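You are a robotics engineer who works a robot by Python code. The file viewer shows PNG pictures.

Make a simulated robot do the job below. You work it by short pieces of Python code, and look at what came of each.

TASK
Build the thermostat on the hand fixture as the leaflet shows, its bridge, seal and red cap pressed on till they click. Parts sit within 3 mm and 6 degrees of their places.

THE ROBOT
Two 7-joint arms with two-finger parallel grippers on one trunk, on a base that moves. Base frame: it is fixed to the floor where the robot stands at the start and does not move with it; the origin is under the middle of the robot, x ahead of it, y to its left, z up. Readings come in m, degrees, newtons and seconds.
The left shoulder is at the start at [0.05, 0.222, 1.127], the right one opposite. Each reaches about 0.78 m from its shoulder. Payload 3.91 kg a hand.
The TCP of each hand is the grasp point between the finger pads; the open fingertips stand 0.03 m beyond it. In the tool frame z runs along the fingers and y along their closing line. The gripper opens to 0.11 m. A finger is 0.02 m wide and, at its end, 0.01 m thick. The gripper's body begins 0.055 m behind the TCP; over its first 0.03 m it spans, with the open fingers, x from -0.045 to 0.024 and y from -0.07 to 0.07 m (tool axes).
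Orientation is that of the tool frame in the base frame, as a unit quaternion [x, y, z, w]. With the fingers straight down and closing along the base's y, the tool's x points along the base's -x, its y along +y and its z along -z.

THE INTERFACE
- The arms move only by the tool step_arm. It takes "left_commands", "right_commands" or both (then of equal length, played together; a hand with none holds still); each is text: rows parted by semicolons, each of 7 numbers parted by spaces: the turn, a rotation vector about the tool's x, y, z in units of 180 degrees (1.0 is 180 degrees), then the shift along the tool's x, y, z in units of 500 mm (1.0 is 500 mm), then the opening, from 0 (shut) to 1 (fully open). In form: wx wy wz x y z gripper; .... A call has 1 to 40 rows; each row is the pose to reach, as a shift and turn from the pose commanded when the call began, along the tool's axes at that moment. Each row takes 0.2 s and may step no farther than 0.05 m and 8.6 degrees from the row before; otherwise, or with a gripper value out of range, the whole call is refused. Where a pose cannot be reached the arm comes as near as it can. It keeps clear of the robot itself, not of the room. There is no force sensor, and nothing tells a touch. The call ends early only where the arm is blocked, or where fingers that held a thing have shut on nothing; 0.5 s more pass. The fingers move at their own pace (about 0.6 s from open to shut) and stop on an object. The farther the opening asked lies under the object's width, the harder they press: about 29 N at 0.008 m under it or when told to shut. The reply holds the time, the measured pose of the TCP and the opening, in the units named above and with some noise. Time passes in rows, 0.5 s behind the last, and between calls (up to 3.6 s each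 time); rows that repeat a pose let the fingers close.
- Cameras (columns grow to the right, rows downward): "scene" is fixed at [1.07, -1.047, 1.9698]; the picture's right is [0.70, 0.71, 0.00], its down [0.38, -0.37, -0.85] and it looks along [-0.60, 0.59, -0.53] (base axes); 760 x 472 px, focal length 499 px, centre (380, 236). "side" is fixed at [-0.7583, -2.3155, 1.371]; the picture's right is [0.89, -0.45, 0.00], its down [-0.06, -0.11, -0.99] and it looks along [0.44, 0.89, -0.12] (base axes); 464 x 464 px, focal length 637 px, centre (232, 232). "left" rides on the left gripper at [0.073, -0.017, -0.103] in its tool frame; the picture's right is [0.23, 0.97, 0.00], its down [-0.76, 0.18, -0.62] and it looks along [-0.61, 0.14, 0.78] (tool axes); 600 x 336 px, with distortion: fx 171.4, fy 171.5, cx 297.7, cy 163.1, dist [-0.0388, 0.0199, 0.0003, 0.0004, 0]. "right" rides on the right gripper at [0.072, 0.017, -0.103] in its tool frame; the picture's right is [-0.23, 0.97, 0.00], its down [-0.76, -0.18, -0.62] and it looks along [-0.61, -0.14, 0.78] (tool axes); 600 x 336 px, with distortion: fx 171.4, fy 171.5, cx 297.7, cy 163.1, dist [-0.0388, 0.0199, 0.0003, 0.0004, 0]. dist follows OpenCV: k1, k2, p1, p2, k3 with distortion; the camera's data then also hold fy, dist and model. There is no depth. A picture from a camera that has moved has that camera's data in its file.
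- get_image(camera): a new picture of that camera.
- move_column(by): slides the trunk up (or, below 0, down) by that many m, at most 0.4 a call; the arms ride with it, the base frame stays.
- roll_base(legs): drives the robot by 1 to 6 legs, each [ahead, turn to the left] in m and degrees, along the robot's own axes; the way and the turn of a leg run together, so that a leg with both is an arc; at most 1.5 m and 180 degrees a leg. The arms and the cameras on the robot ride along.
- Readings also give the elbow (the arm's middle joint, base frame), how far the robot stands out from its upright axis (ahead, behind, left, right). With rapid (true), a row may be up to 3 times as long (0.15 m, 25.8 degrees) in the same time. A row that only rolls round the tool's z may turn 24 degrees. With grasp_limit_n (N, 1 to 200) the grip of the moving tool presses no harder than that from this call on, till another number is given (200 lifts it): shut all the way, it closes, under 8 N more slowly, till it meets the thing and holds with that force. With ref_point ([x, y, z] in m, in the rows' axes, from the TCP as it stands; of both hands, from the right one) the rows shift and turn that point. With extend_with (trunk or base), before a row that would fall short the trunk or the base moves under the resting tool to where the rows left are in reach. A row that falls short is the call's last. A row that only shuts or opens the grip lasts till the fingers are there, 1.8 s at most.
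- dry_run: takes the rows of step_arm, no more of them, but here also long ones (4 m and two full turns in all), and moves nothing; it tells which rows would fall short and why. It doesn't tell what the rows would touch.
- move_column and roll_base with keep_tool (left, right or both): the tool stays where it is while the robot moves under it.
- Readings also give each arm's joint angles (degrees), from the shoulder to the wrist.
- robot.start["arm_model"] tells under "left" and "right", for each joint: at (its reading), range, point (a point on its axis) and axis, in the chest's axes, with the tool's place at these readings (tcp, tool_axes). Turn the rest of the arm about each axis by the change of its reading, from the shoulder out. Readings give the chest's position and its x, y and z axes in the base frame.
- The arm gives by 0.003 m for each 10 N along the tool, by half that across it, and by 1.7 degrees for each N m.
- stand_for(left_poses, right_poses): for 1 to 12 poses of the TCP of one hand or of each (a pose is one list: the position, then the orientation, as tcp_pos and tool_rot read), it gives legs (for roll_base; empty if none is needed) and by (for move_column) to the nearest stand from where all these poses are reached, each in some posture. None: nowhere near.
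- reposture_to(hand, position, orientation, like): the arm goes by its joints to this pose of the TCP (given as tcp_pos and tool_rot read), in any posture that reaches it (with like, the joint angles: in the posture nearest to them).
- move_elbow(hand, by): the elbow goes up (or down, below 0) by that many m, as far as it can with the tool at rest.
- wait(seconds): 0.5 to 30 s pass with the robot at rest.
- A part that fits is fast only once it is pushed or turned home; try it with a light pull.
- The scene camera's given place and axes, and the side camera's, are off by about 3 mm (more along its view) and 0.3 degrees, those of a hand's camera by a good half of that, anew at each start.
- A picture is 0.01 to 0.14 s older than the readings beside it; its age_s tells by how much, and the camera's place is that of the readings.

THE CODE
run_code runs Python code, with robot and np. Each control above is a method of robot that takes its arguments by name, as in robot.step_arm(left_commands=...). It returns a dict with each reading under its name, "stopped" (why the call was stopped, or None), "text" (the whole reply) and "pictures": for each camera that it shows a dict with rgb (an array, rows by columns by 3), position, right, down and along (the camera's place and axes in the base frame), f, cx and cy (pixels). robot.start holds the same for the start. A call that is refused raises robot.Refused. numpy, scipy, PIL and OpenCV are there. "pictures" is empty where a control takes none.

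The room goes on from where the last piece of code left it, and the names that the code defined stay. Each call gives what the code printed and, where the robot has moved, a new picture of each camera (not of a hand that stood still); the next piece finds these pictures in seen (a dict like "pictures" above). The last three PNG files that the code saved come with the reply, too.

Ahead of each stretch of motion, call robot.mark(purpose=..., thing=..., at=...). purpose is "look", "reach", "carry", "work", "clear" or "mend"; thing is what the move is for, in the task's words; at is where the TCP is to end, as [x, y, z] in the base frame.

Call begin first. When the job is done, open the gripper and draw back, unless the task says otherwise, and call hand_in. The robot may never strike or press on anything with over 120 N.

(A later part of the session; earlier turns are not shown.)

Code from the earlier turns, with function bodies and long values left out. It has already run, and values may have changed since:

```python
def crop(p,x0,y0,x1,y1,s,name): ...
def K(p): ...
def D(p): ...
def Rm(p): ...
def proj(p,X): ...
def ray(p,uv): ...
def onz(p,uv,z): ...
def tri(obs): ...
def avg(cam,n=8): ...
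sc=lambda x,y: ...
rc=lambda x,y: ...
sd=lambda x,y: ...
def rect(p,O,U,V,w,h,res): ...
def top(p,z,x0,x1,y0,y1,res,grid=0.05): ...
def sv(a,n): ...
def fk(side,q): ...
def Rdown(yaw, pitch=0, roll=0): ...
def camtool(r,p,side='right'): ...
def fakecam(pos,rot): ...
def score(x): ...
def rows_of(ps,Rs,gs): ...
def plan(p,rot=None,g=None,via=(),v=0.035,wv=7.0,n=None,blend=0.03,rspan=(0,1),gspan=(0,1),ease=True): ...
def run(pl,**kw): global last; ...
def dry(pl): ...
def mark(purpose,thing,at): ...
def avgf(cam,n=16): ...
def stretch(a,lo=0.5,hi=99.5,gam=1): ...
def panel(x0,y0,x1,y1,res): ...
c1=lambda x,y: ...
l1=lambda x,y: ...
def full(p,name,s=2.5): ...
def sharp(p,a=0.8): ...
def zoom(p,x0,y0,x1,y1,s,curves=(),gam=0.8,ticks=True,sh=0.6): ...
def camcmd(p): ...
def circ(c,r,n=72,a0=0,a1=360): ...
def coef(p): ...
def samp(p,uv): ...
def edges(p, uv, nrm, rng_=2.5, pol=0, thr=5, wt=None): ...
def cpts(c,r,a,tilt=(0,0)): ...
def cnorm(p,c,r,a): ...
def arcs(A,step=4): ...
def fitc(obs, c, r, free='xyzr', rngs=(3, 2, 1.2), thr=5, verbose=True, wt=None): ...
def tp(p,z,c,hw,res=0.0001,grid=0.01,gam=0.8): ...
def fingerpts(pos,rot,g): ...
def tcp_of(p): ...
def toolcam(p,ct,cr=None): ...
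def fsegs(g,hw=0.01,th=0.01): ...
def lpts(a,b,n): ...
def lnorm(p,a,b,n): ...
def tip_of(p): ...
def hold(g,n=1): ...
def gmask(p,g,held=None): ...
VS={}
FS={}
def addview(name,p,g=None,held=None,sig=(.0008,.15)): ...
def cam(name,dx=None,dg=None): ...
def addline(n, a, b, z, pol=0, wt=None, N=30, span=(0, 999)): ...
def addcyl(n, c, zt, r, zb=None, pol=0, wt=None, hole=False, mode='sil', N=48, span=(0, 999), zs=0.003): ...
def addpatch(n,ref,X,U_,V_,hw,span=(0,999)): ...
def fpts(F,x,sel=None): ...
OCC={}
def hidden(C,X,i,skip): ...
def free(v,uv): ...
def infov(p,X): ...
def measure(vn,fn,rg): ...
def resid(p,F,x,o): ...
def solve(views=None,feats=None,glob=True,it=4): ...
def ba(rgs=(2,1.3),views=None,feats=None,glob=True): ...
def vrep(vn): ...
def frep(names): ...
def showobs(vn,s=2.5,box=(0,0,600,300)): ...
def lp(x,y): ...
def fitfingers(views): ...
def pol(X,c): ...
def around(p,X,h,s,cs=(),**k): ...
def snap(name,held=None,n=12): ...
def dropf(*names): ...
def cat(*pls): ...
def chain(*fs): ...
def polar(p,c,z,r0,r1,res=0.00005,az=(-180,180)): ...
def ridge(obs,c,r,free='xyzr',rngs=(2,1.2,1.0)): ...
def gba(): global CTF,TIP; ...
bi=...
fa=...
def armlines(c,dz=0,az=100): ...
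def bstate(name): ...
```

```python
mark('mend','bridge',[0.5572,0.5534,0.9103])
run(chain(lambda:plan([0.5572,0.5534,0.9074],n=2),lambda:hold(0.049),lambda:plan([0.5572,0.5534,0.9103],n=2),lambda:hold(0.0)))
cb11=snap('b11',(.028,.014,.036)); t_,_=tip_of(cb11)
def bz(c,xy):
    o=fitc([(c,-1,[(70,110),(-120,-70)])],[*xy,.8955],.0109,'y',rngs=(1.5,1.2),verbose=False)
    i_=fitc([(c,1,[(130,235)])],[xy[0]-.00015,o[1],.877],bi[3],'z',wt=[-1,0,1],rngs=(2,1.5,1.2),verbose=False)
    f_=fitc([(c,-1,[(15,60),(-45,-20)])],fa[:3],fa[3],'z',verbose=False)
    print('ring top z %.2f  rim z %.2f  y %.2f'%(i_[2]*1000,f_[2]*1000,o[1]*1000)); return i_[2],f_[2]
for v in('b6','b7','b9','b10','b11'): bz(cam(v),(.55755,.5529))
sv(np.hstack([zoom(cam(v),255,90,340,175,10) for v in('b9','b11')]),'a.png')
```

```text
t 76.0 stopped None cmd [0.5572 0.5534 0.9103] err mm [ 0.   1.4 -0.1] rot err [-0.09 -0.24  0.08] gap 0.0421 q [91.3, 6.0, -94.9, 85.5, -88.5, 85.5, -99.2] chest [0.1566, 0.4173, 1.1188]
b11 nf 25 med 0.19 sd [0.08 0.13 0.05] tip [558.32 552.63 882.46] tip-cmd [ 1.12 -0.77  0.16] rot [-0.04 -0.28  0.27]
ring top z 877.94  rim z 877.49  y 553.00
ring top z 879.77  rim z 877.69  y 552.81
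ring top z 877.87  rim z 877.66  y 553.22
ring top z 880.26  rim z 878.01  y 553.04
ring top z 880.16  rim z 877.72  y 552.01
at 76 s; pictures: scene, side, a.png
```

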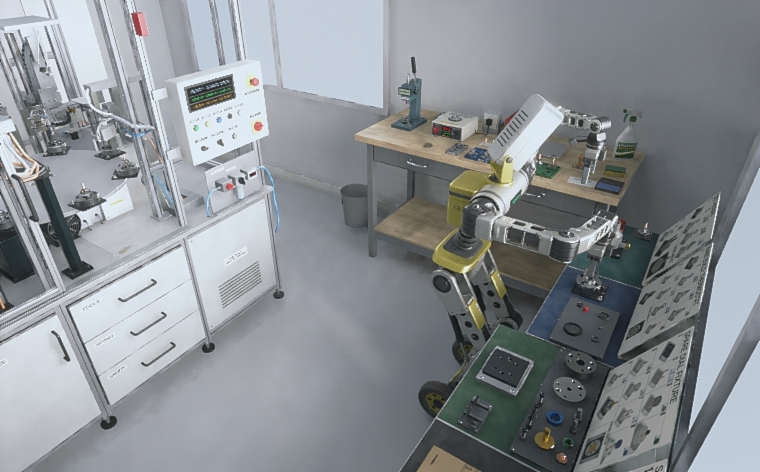

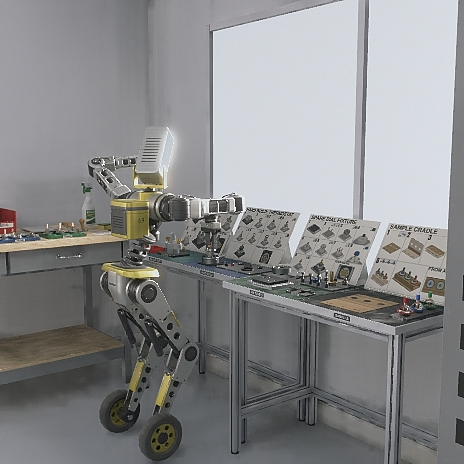

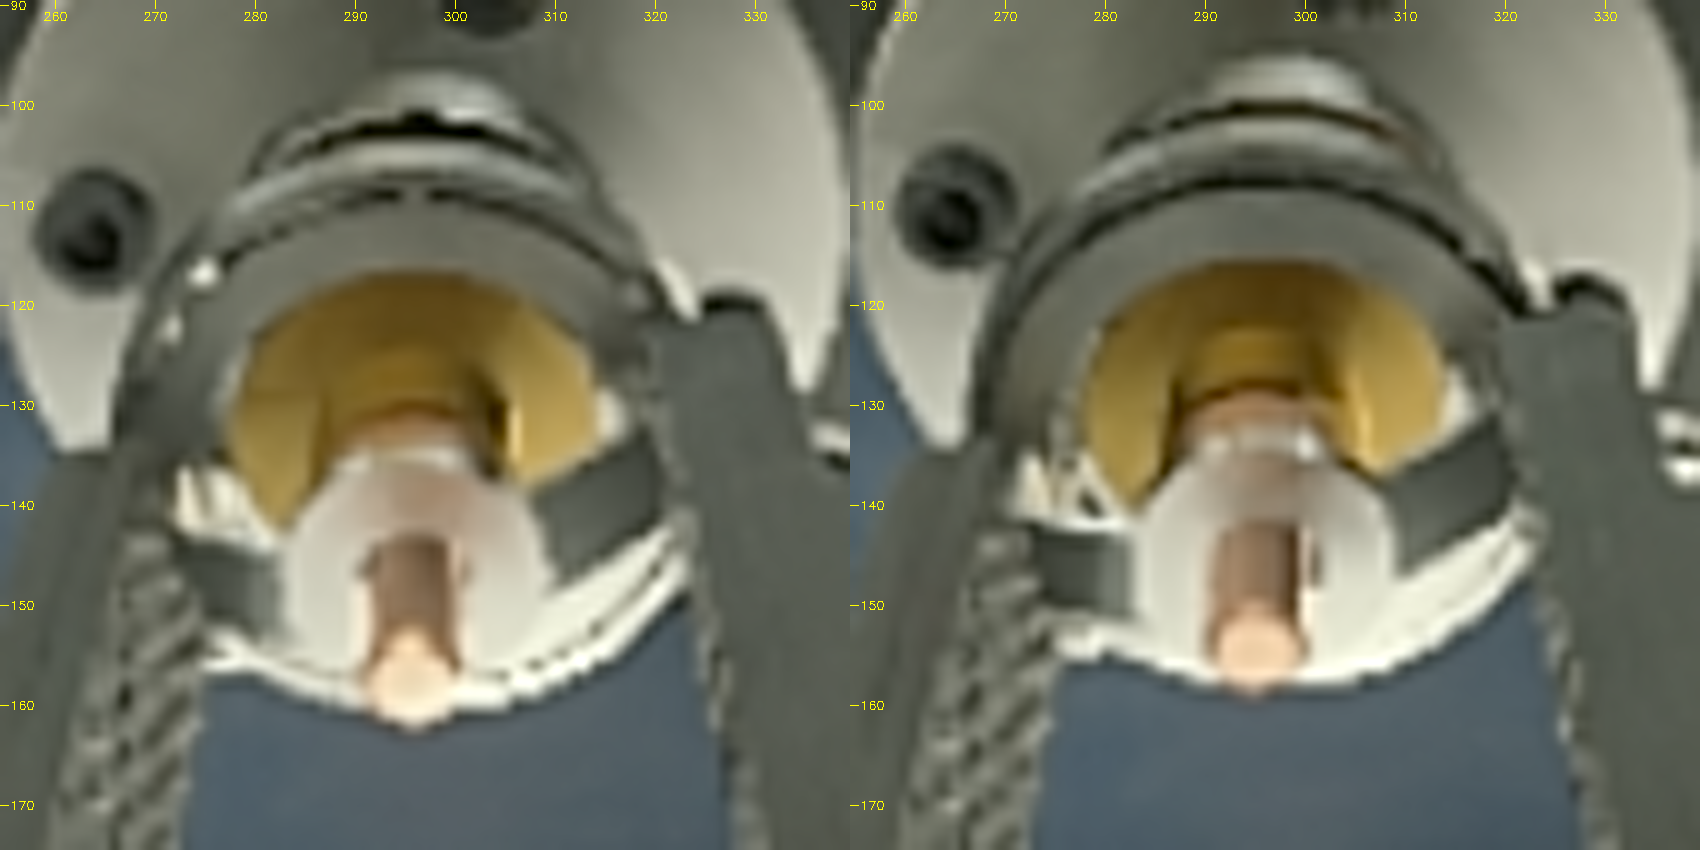

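```python
mark('work','bridge',[0.5567,0.5536,0.899])
run(plan([0.5567,0.5536,0.899],via=[[0.5567,0.5536,0.909]],v=0.003,blend=.0005))
cb12=snap('b12',(.028,.014,.036))
for v in('b9','b11','b12'): bz(cam(v),(.55755,.5529))
sv(np.hstack([zoom(cam(v),255,90,340,175,10) for v in('b11','b12')]),'a.png')
```

```text
t 77.1 stopped None cmd [0.5567 0.5536 0.899 ] err mm [ 1.4  0.  10.5] rot err [ 0.05 -0.46  0.08] gap 0.0421 q [91.1, 5.9, -95.0, 85.5, -88.9, 85.2, -99.1] chest [0.1562, 0.416, 1.1184]
b12 nf 25 med 0.10 sd [0.08 0.12 0.05] tip [557.85 553.08 880.85] tip-cmd [ 1.15 -0.52  9.85] rot [ 0.09 -0.47  0.21]
ring top z 877.87  rim z 877.66  y 553.22
ring top z 880.16  rim z 877.72  y 552.01
ring top z 877.67  rim z 877.52  y 552.56
at 77 s; pictures: scene, side, a.png
```

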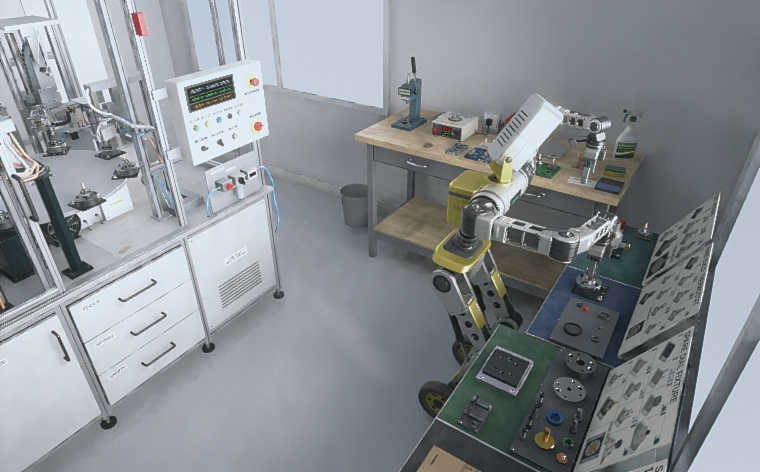

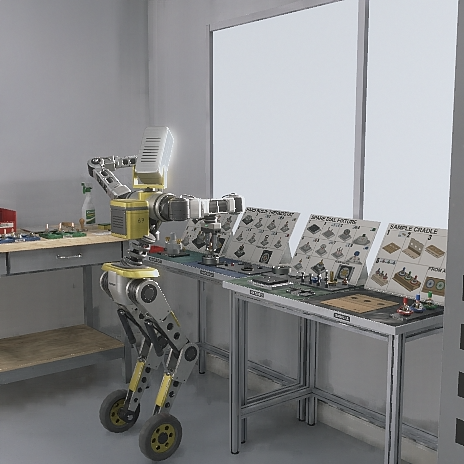

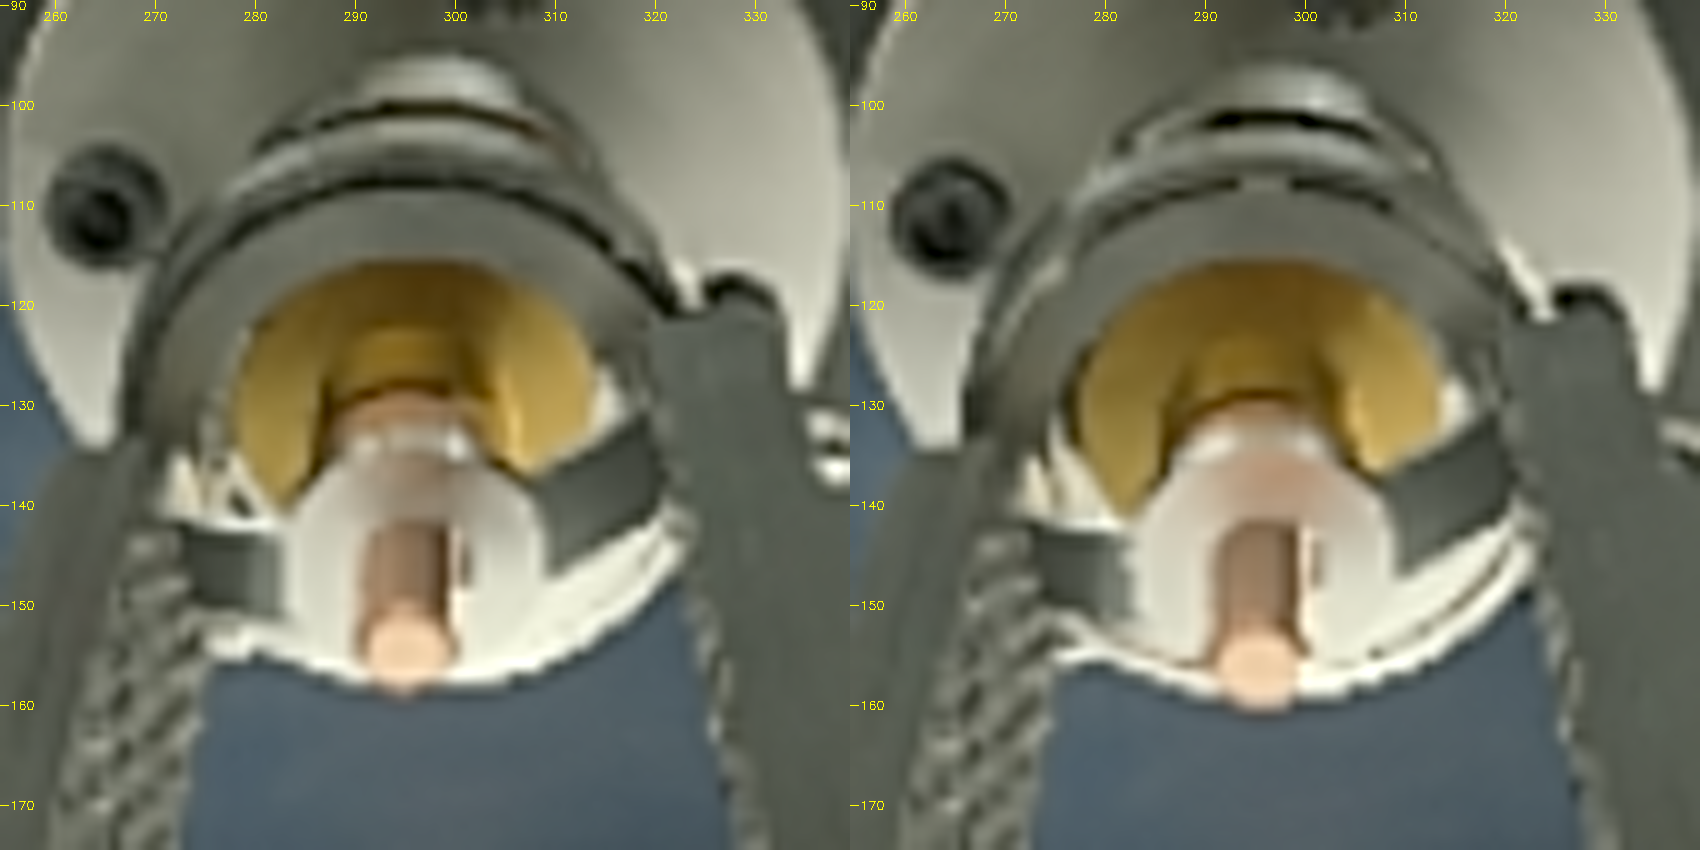

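```python
run(chain(lambda:plan([0.5567,0.5536,0.9083],v=0.005),lambda:plan([0.5567,0.5536,0.9112],n=2,ease=False)))
cb13=snap('b13',(.028,.014,.036))
for v in('b12','b13'): bz(cam(v),(.55755,.5529))
sv(np.hstack([zoom(cam(v),255,90,340,175,10) for v in('b12','b13')]),'a.png')
```

```text
t 78.5 stopped None cmd [0.5567 0.5536 0.9112] err mm [-1.3  0.6  0.6] rot err [-0.22 -0.14  0.08] gap 0.0421 q [91.4, 6.0, -94.8, 85.7, -88.5, 85.5, -99.0] chest [0.1569, 0.4171, 1.1173]
b13 nf 25 med 0.10 sd [0.08 0.13 0.05] tip [557.53 552.9  883.13] tip-cmd [ 0.83 -0.7  -0.07] rot [ 0.   -0.28  0.25]
ring top z 877.67  rim z 877.52  y 552.56
ring top z 879.19  rim z 879.15  y 552.42
at 79 s; pictures: scene, side, a.png
```

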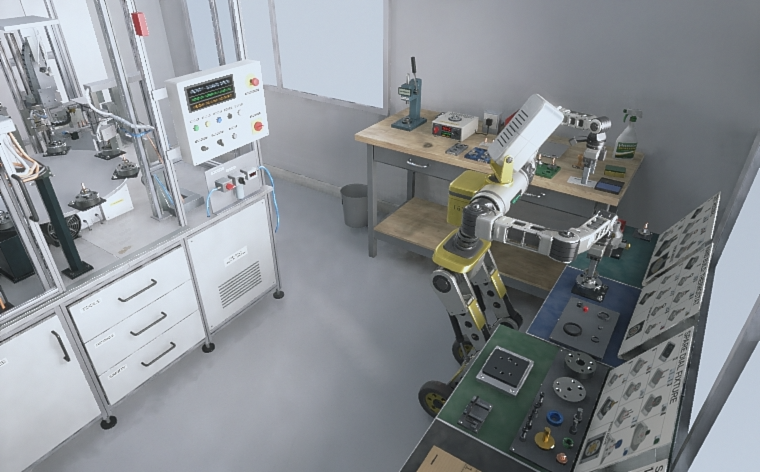

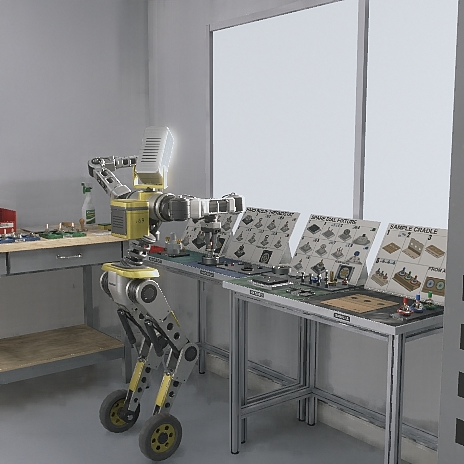

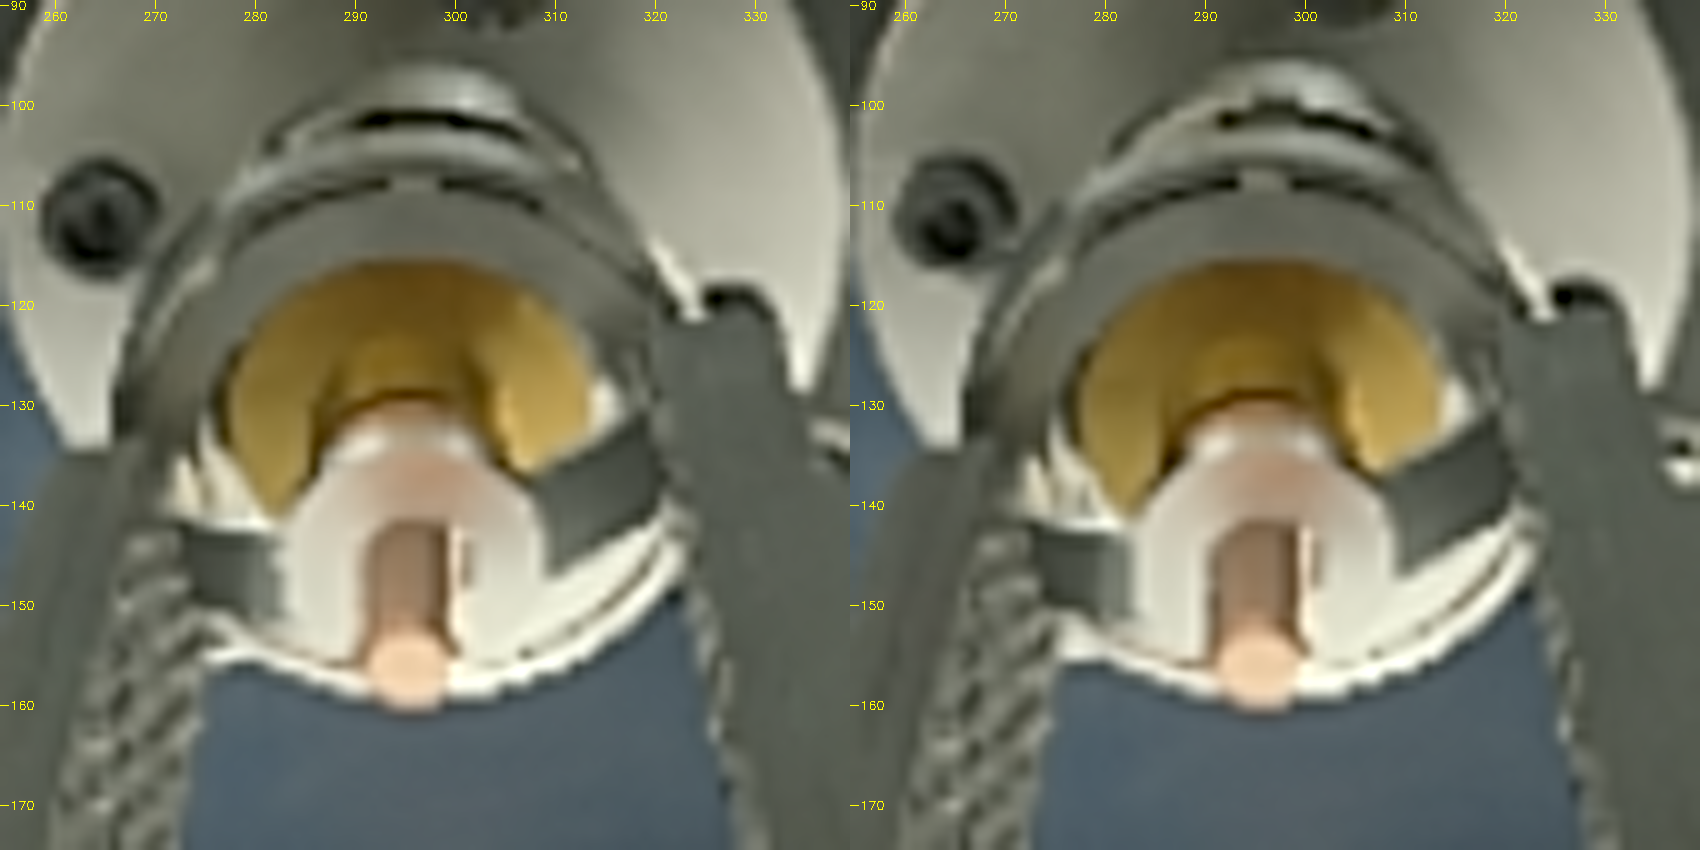

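```python
mark('clear','bridge',[0.5567,0.5536,0.952])
run(chain(lambda:plan([0.5567,0.5536,0.9083],n=2),lambda:hold(0.056),lambda:plan([0.5567,0.5536,0.952],g=0.066,v=0.02)))
OCC['brg']=(.5575,.5527,.018,.88,.896,(len(VS),999))
cb14=snap('b14'); bz(cb14,(.5574,.5527))
fb=fitc([(cb14,-1,[(-70,75)])],fa[:3],fa[3],'xy')
sv(zoom(cb14,255,75,340,155,11,[circ(fb[:3],fb[3])]),'a.png')
sx=FS['sealo']['x'].copy()
mark('reach','seal',[sx[0],sx[1],0.84])
run(plan([sx[0]-.0004,sx[1]+.0009,0.862],Rdown(8),0.078,via=[[0.572,0.50,0.952],[sx[0]-.0004,sx[1]+.0009,0.895]],v=0.035,blend=0.025))
cg0=snap('g0')
g0=fitc([(cg0,1,[(-60,60)])],sx[:3],sx[3],'xy'); g0n=fitc([(cg0,1,[(110,240)])],[*sx[:2],.8085],sx[3],'xy'); gi0=fitc([(cg0,-1,[(110,240)])],sx[:3],.0245,'r')
sv(zoom(cg0,245,85,350,170,11,[circ(g0[:3],g0[3]),circ(g0n[:3],g0n[3]),circ(gi0[:3],gi0[3])],gam=.6),'b.png')
```

```text
t 80.4 stopped None cmd [0.5567 0.5536 0.952 ] err mm [ 0.3 -0.8 -0.3] rot err [-0.09 -0.24  0.08] gap 0.0656 q [95.1, 6.3, -91.6, 86.0, -85.2, 89.3, -99.2] chest [0.1569, 0.4171, 1.1173]
b14 nf 29 med 0.20 sd [0.08 0.16 0.05] tip [557.16 552.05 923.69] tip-cmd [ 0.46 -1.55 -0.31] rot [ 0.1  -0.39  0.3 ]
ring top z 877.71  rim z 876.63  y 552.48
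[557.21 552.37 877.26  27.08] [(30, 0.11)]
t 83.3 stopped None cmd [0.6303 0.2963 0.862 ] err mm [-0.4969  0.0427 -0.3   ] rot err [ 0.02 -0.23 -0.09] gap 0.0779 q [86.4, 51.0, -98.0, 104.7, -95.2, 80.0, -120.7] chest [0.1568, 0.4172, 1.1178]
g0 nf 10 med 0.12 sd [0.1  0.13 0.06] tip [631.04 294.72 834.24] tip-cmd [ 0.75 -1.54  0.24] rot [ 0.09 -0.42 -0.01]
[630.67 295.38 817.08  30.09] [(30, 0.1)]
[630.64 295.3  808.5   30.09] [(31, 0.1)]
[630.7  295.36 817.08  23.77] [(30, 0.12)]
at 83 s; pictures: scene, right, side, a.png, b.png
```

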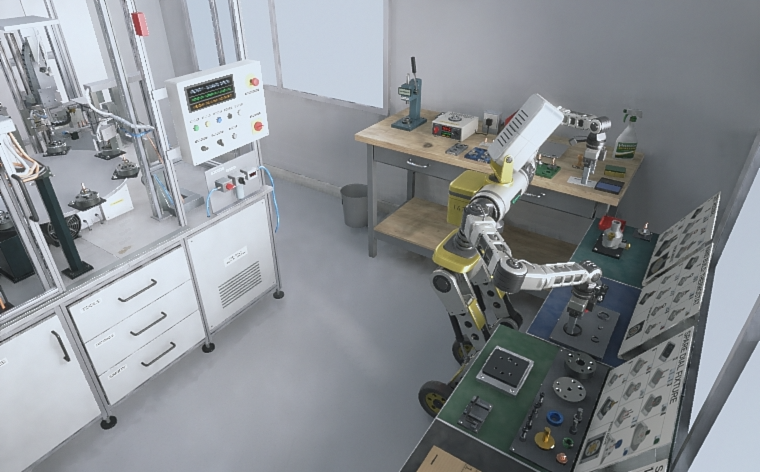

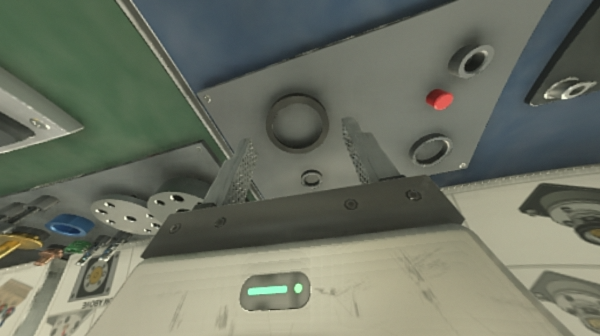

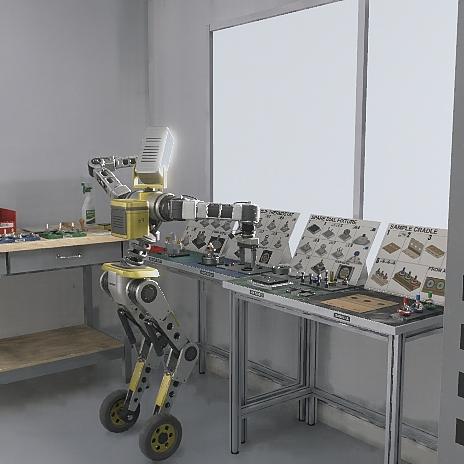

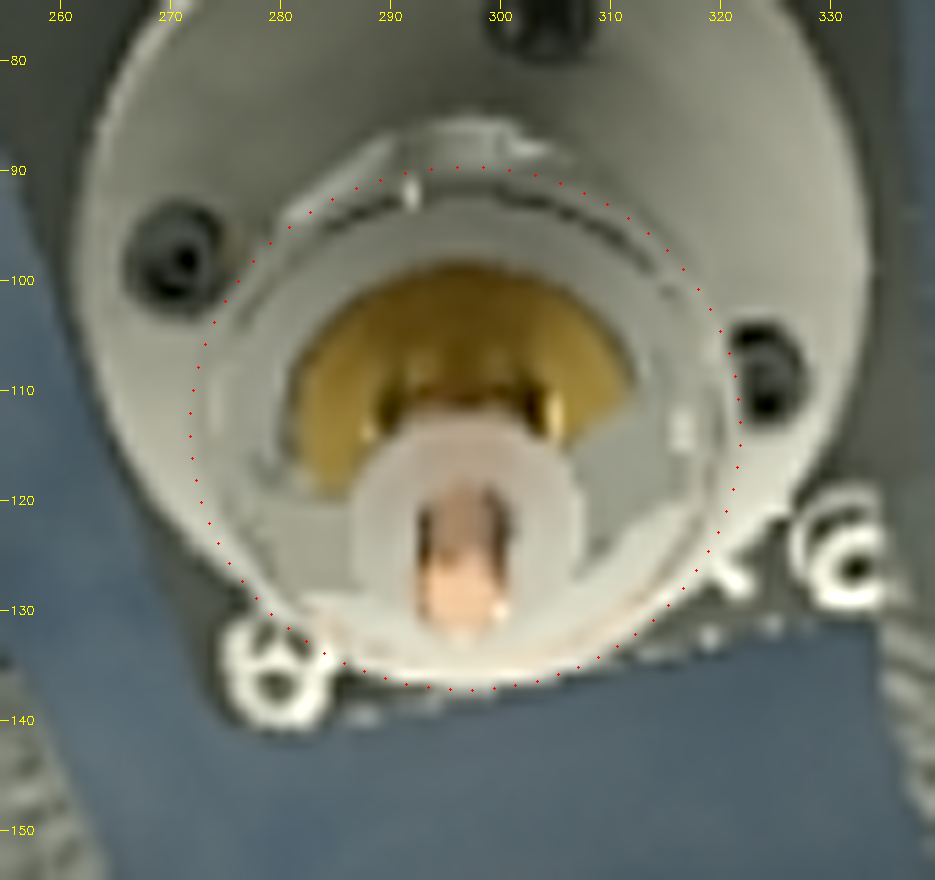

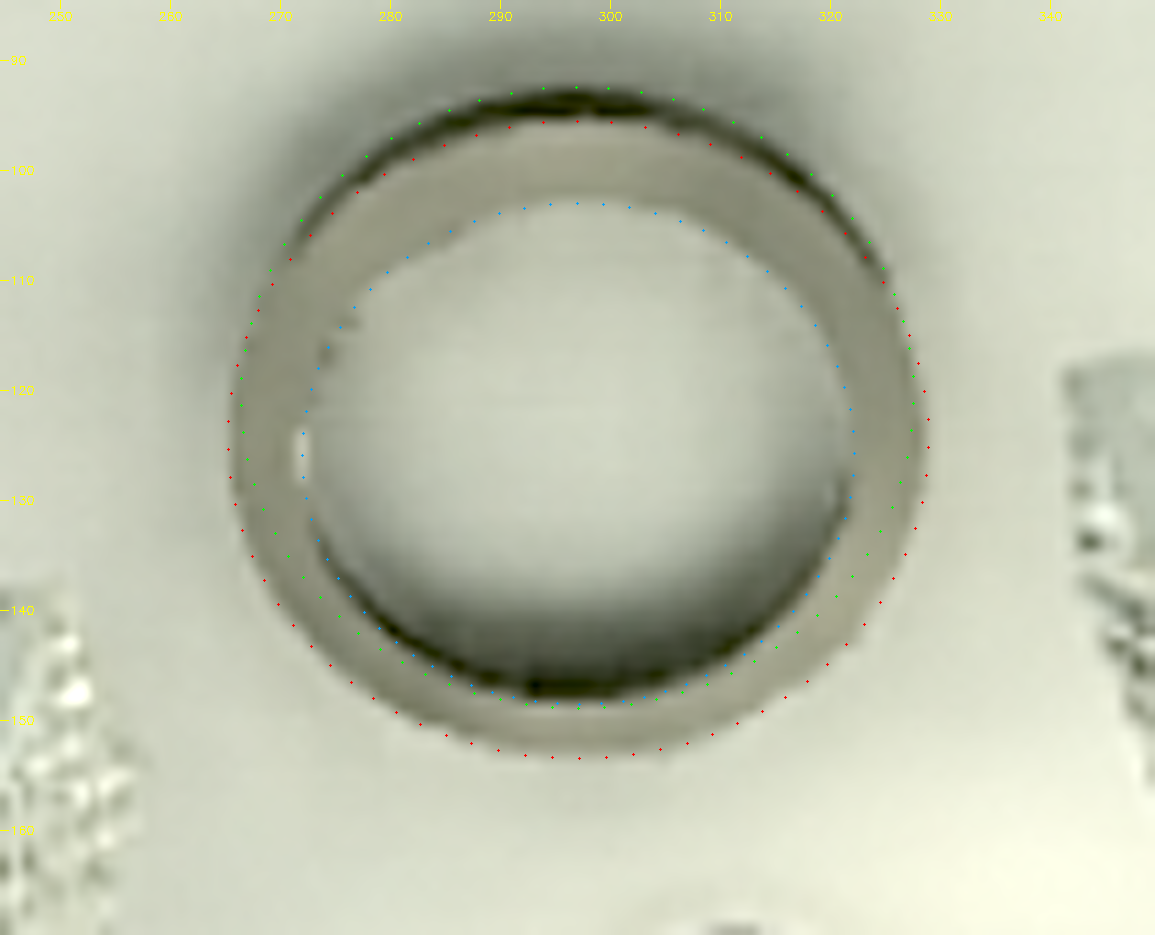

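```python
FS['sealo']['span']=(0,len(VS)-1)
run(chain(lambda:plan([0.6301,0.2968,0.8396],g=0.070,v=0.009),lambda:hold(0.0)))
cg1=snap('g1',(.031,.024,.034)); tg1,_=tip_of(cg1)
g1=fitc([(cg1,1,[(-55,60)])],sx[:3],sx[3],'xy'); gi1=fitc([(cg1,-1,[(110,240)])],sx[:3],gi0[3],'xy'); g1n=fitc([(cg1,1,[(120,240)])],[*sx[:2],.8085],sx[3],'xy',thr=3)
sv(zoom(cg1,245,90,350,175,11,[circ(g1[:3],g1[3]),circ(g1n[:3],g1n[3]),circ(gi1[:3],gi1[3])],gam=.6),'b.png')
```

```text
t 85.1 stopped None cmd [0.6301 0.2968 0.8396] err mm [-0.3  0.  -0.3] rot err [ 0.01 -0.11 -0.09] gap 0.0593 q [83.9, 50.2, -99.0, 103.6, -97.3, 77.6, -120.6] chest [0.1569, 0.4171, 1.1178]
g1 nf 7 med 0.17 sd [0.17 0.17 0.08] tip [630.42 295.37 811.75] tip-cmd [ 0.32 -1.43  0.15] rot [ 0.16 -0.37  0.01]
[631.09 295.14 817.08  30.09] [(29, 0.19)]
[631.15 295.56 817.08  23.77] [(33, 0.29)]
[630.87 295.2  808.5   30.09] [(28, 0.11)]
at 85 s; pictures: scene, right, side, b.png
```

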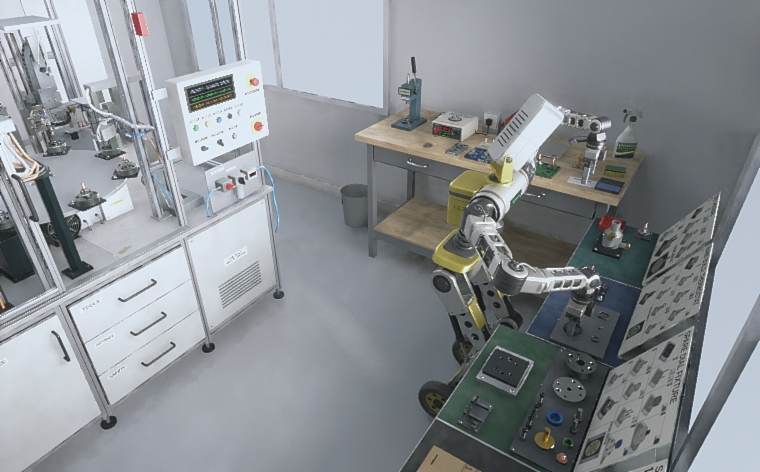

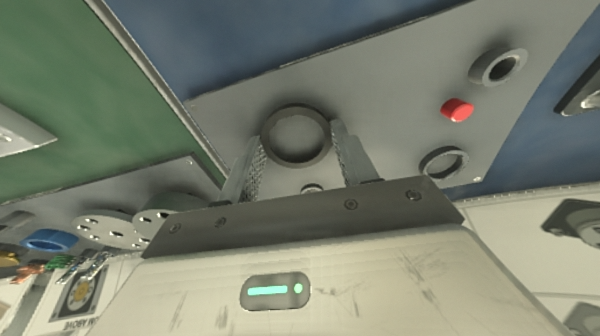

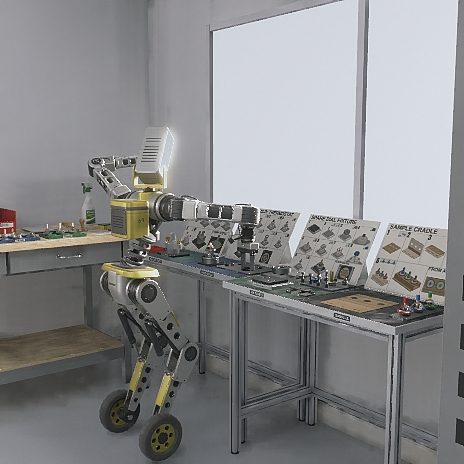

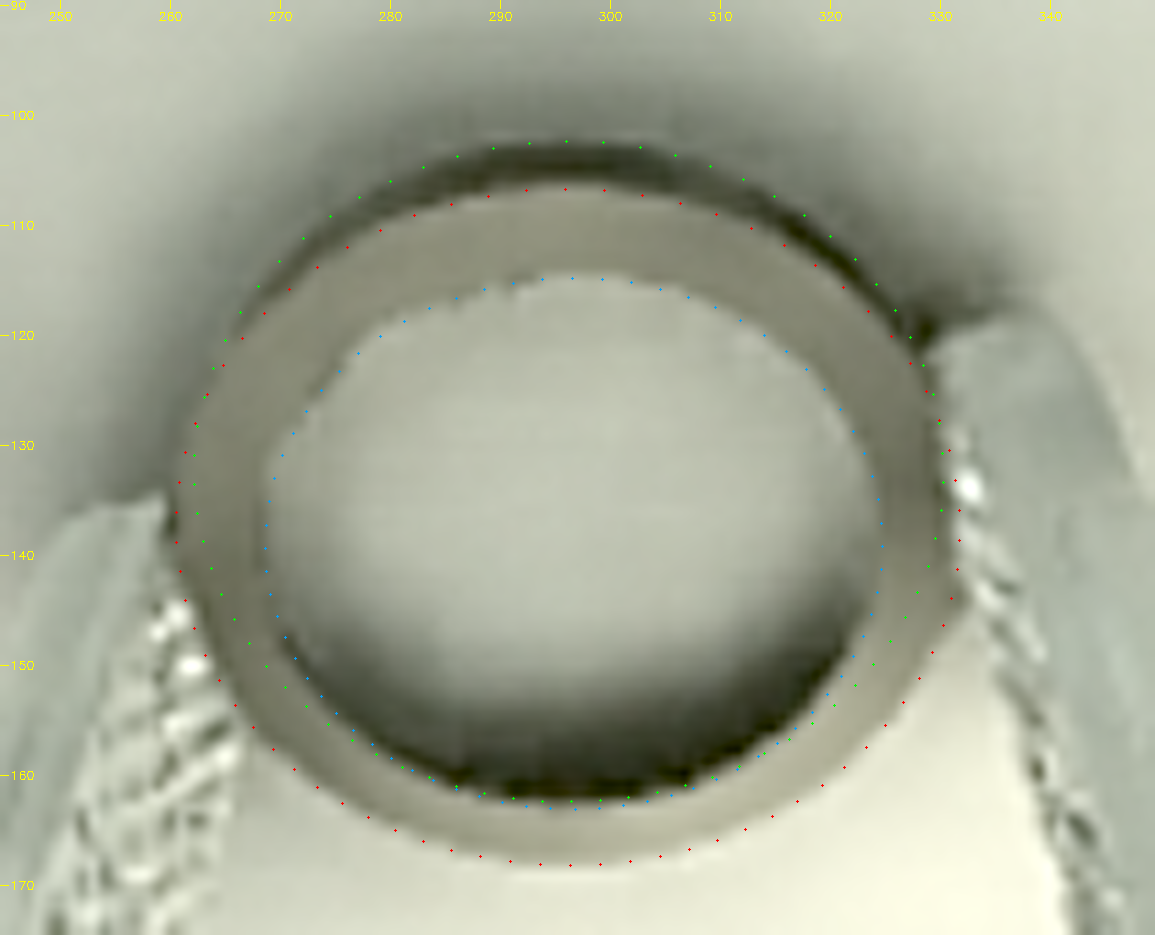

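```python
mark('carry','seal',[0.5565,0.5532,0.902])
run(plan([0.5565,0.5532,0.9135],via=[[0.6301,0.2968,0.90],[0.575,0.49,0.956],[0.5565,0.5532,0.956]],v=0.03,blend=0.02))
def gstate(name):
    c=snap(name,(.031,.024,.034)); t_,_=tip_of(c); d_=t_-tg1
    a_=fitc([(c,0,[(-50,55)])],g1[:3]+d_,g1[3],'xy',rngs=(1.5,1.2),verbose=False)
    b_=fitc([(c,0,[(120,240)])],g1n[:3]+d_,g1n[3],'xy',rngs=(1.5,1.2),verbose=False)
    print('seal axis, top',((t_+[.00055,-.0001,.0053])*1000).round(2),'far shift',((a_[:3]-g1[:3]-d_)*1000).round(2),'near shift',((b_[:3]-g1n[:3]-d_)*1000).round(2))
    cs=[circ(g1[:3]+d_,g1[3]),circ(g1n[:3]+d_,g1n[3]),circ(gi1[:3]+d_,gi1[3]),circ(fb[:3],fb[3])]
    sv(np.hstack([zoom(c,250,90,345,180,9,gam=.7),zoom(c,250,90,345,180,9,cs,gam=.7)]),'b.png'); return c
cg2=gstate('g2')
def ringxy(c,z=.8777):
    return fitc([(c,1,[(125,235)])],[.5574,.5525,z],bi[3],'xy',wt=[-1,0,1],rngs=(2,1.5,1.2))
ringxy(cam('b12'));ringxy(cam('b14'))
for v in('b12','b14','g2'): fitc([(cam(v),-1,[(115,150),(210,250)])],[.5574,.5525,.8952],.0109,'xy',wt=[-.6,0,1],rngs=(1.5,1.2))
```

```text
t 88.7 stopped None cmd [0.5565 0.5532 0.9135] err mm [-0.8 -0.2  0.4] rot err [ 0.01 -0.11 -0.09] gap 0.0593 q [91.4, 6.1, -94.6, 86.0, -88.5, 85.6, -95.4] chest [0.1556, 0.4166, 1.1194]
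g2 nf 23 med 0.10 sd [0.08 0.16 0.06] tip [557.24 552.29 885.36] tip-cmd [ 0.74 -0.91 -0.14] rot [ 0.04 -0.29  0.05]
seal axis, top [557.79 552.19 890.66] far shift [ 0.21 -0.13  0.  ] near shift [-0.02 -0.12  0.  ]
[557.37 552.67 877.7   18.36] [(27, 0.12)]
[557.3  552.48 877.7   18.36] [(28, 0.26)]
[557.36 552.86 895.2   10.9 ] [(17, 0.09)]
[556.86 552.45 895.2   10.9 ] [(18, 0.11)]
[557.11 552.5  895.2   10.9 ] [(18, 0.13)]
at 89 s; pictures: scene, right, side, b.png
```

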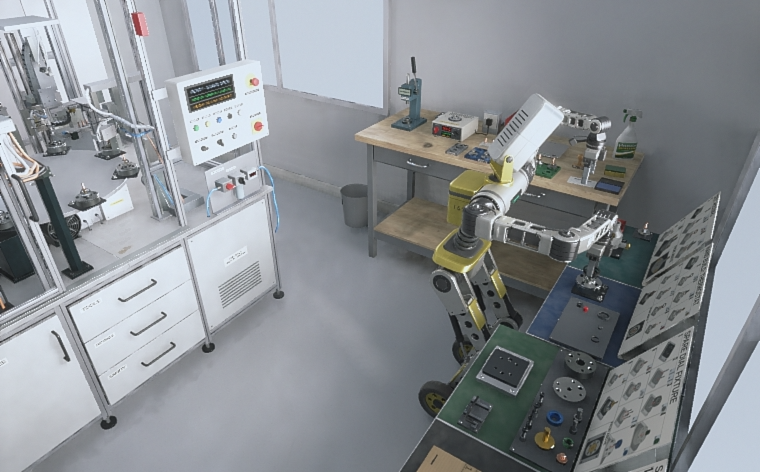

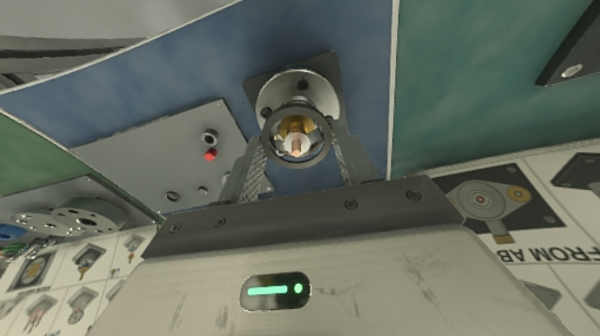

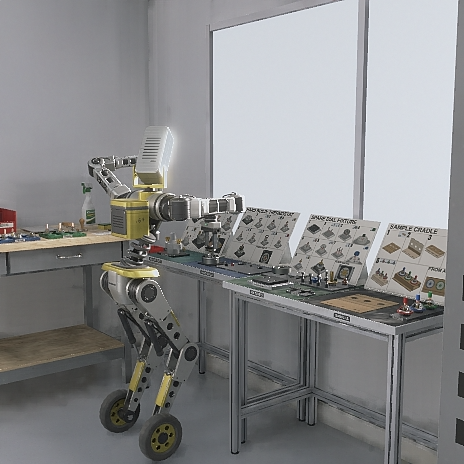

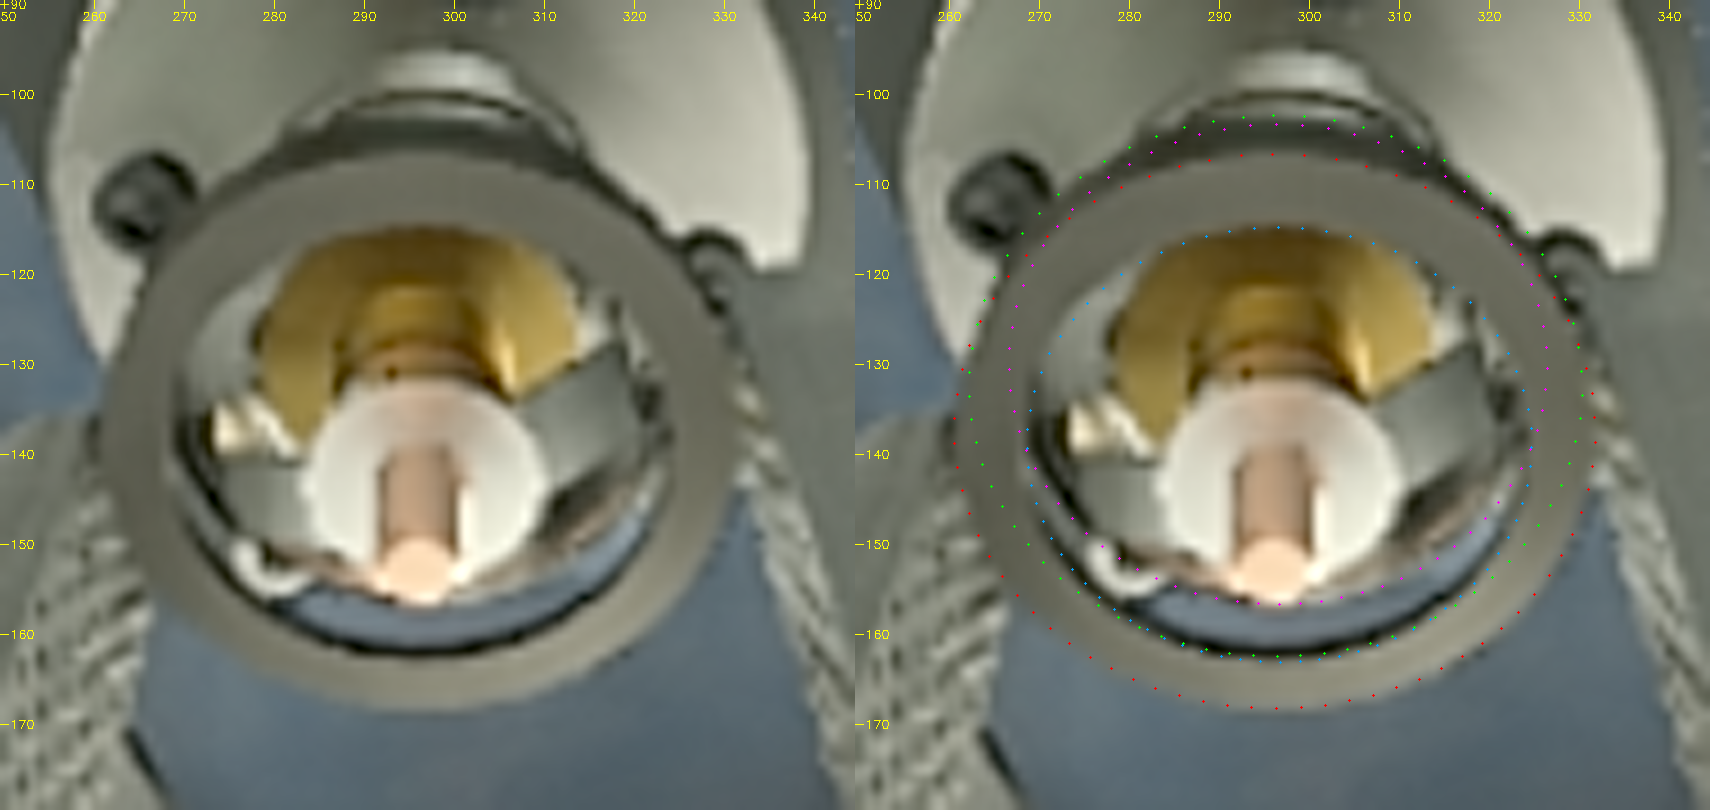

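```python
run(plan([0.5560,0.5534,0.9022],via=[[0.5560,0.5534,0.912]],v=0.004,blend=0.0007))
cg3=gstate('g3')
```

```text
t 89.8 stopped None cmd [0.556  0.5534 0.9022] err mm [ 0.  -0.1  2.3] rot err [ 0.13 -0.22 -0.09] gap 0.0593 q [90.4, 6.0, -95.4, 85.9, -89.5, 84.6, -95.2] chest [0.1555, 0.4165, 1.1194]
g3 nf 22 med 0.19 sd [0.08 0.14 0.05] tip [556.62 552.82 874.86] tip-cmd [ 0.62 -0.58  0.66] rot [ 0.13 -0.37  0.04]
seal axis, top [557.17 552.72 880.16] far shift [ 0.15 -0.08  0.  ] near shift [ 0.   -0.09  0.  ]
at 90 s; pictures: scene, right, side, b.png
```

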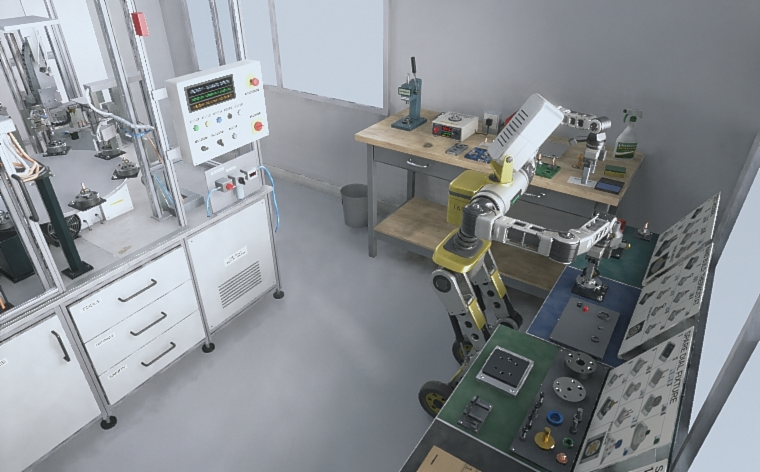

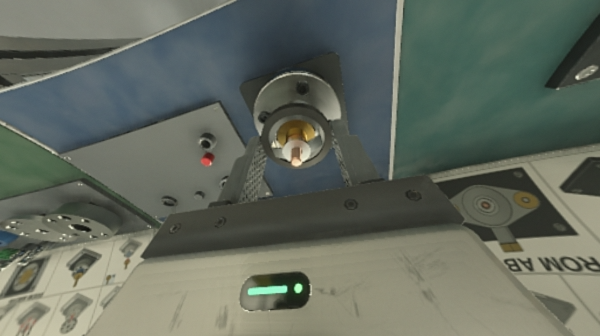

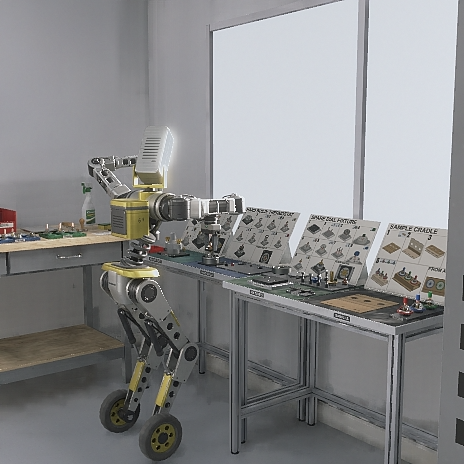

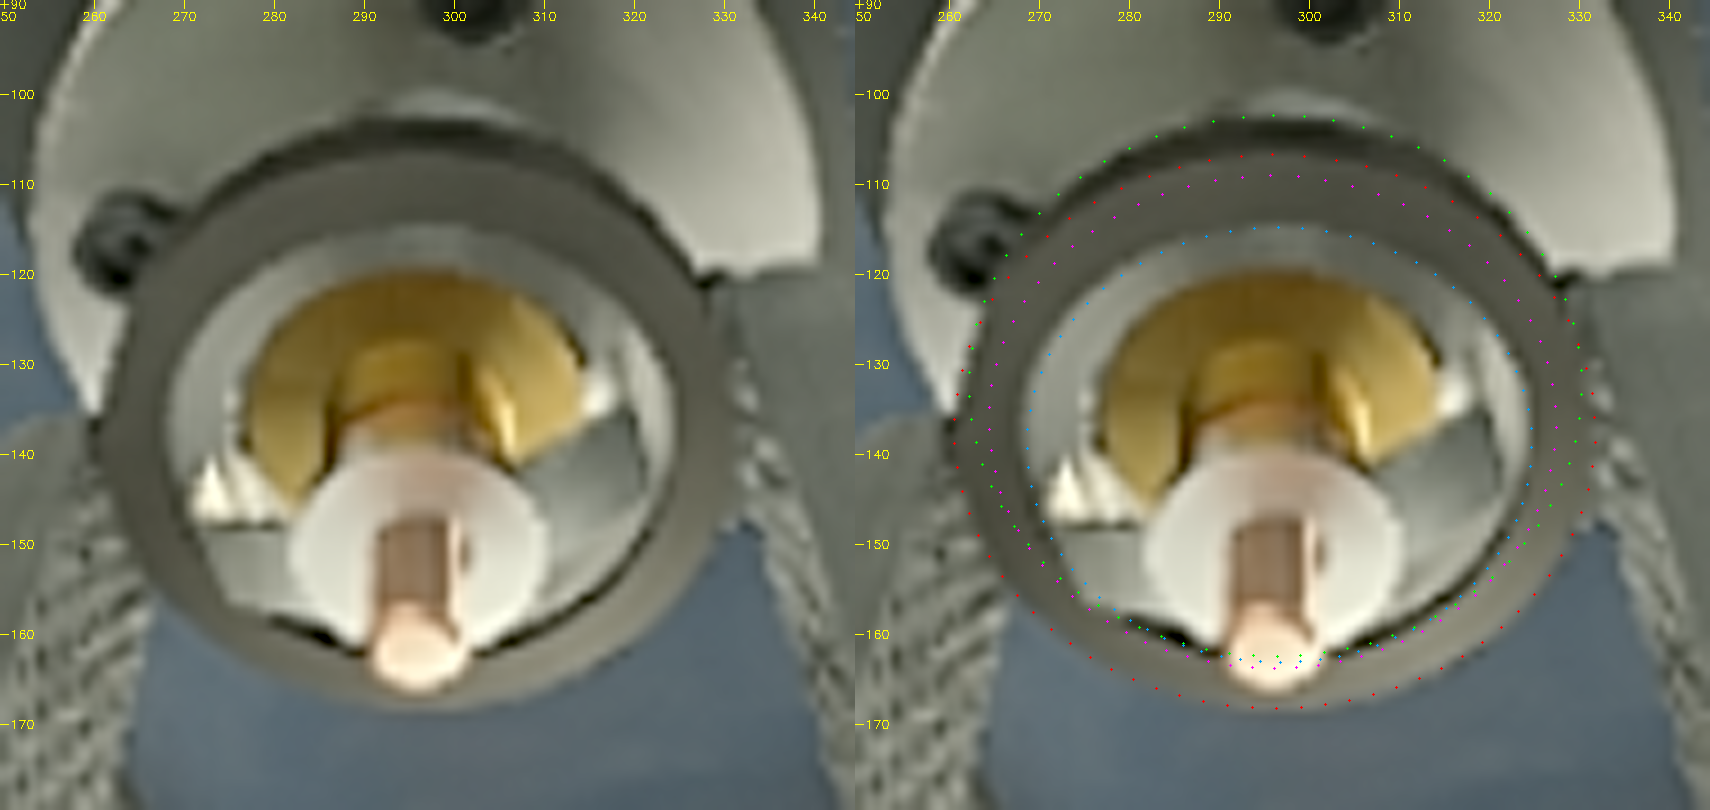

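```python
mark('work','seal',[0.5560,0.5534,0.8925])
run(plan([0.5560,0.5534,0.8925],v=0.003))
cg4=gstate('g4')
```

```text
t 90.9 stopped None cmd [0.556  0.5534 0.8925] err mm [-0.7  0.  10.7] rot err [ 0.15 -0.45 -0.09] gap 0.0593 q [90.2, 5.9, -95.5, 85.6, -89.7, 84.5, -95.4] chest [0.1558, 0.4157, 1.12]
g4 nf 22 med 0.19 sd [0.08 0.14 0.05] tip [556.74 552.86 874.26] tip-cmd [ 0.74 -0.54  9.76] rot [ 0.16 -0.47  0.04]
seal axis, top [557.29 552.76 879.56] far shift [ 0.16 -0.13  0.  ] near shift [ 0.01 -0.06  0.  ]
at 91 s; pictures: scene, side, b.png
```

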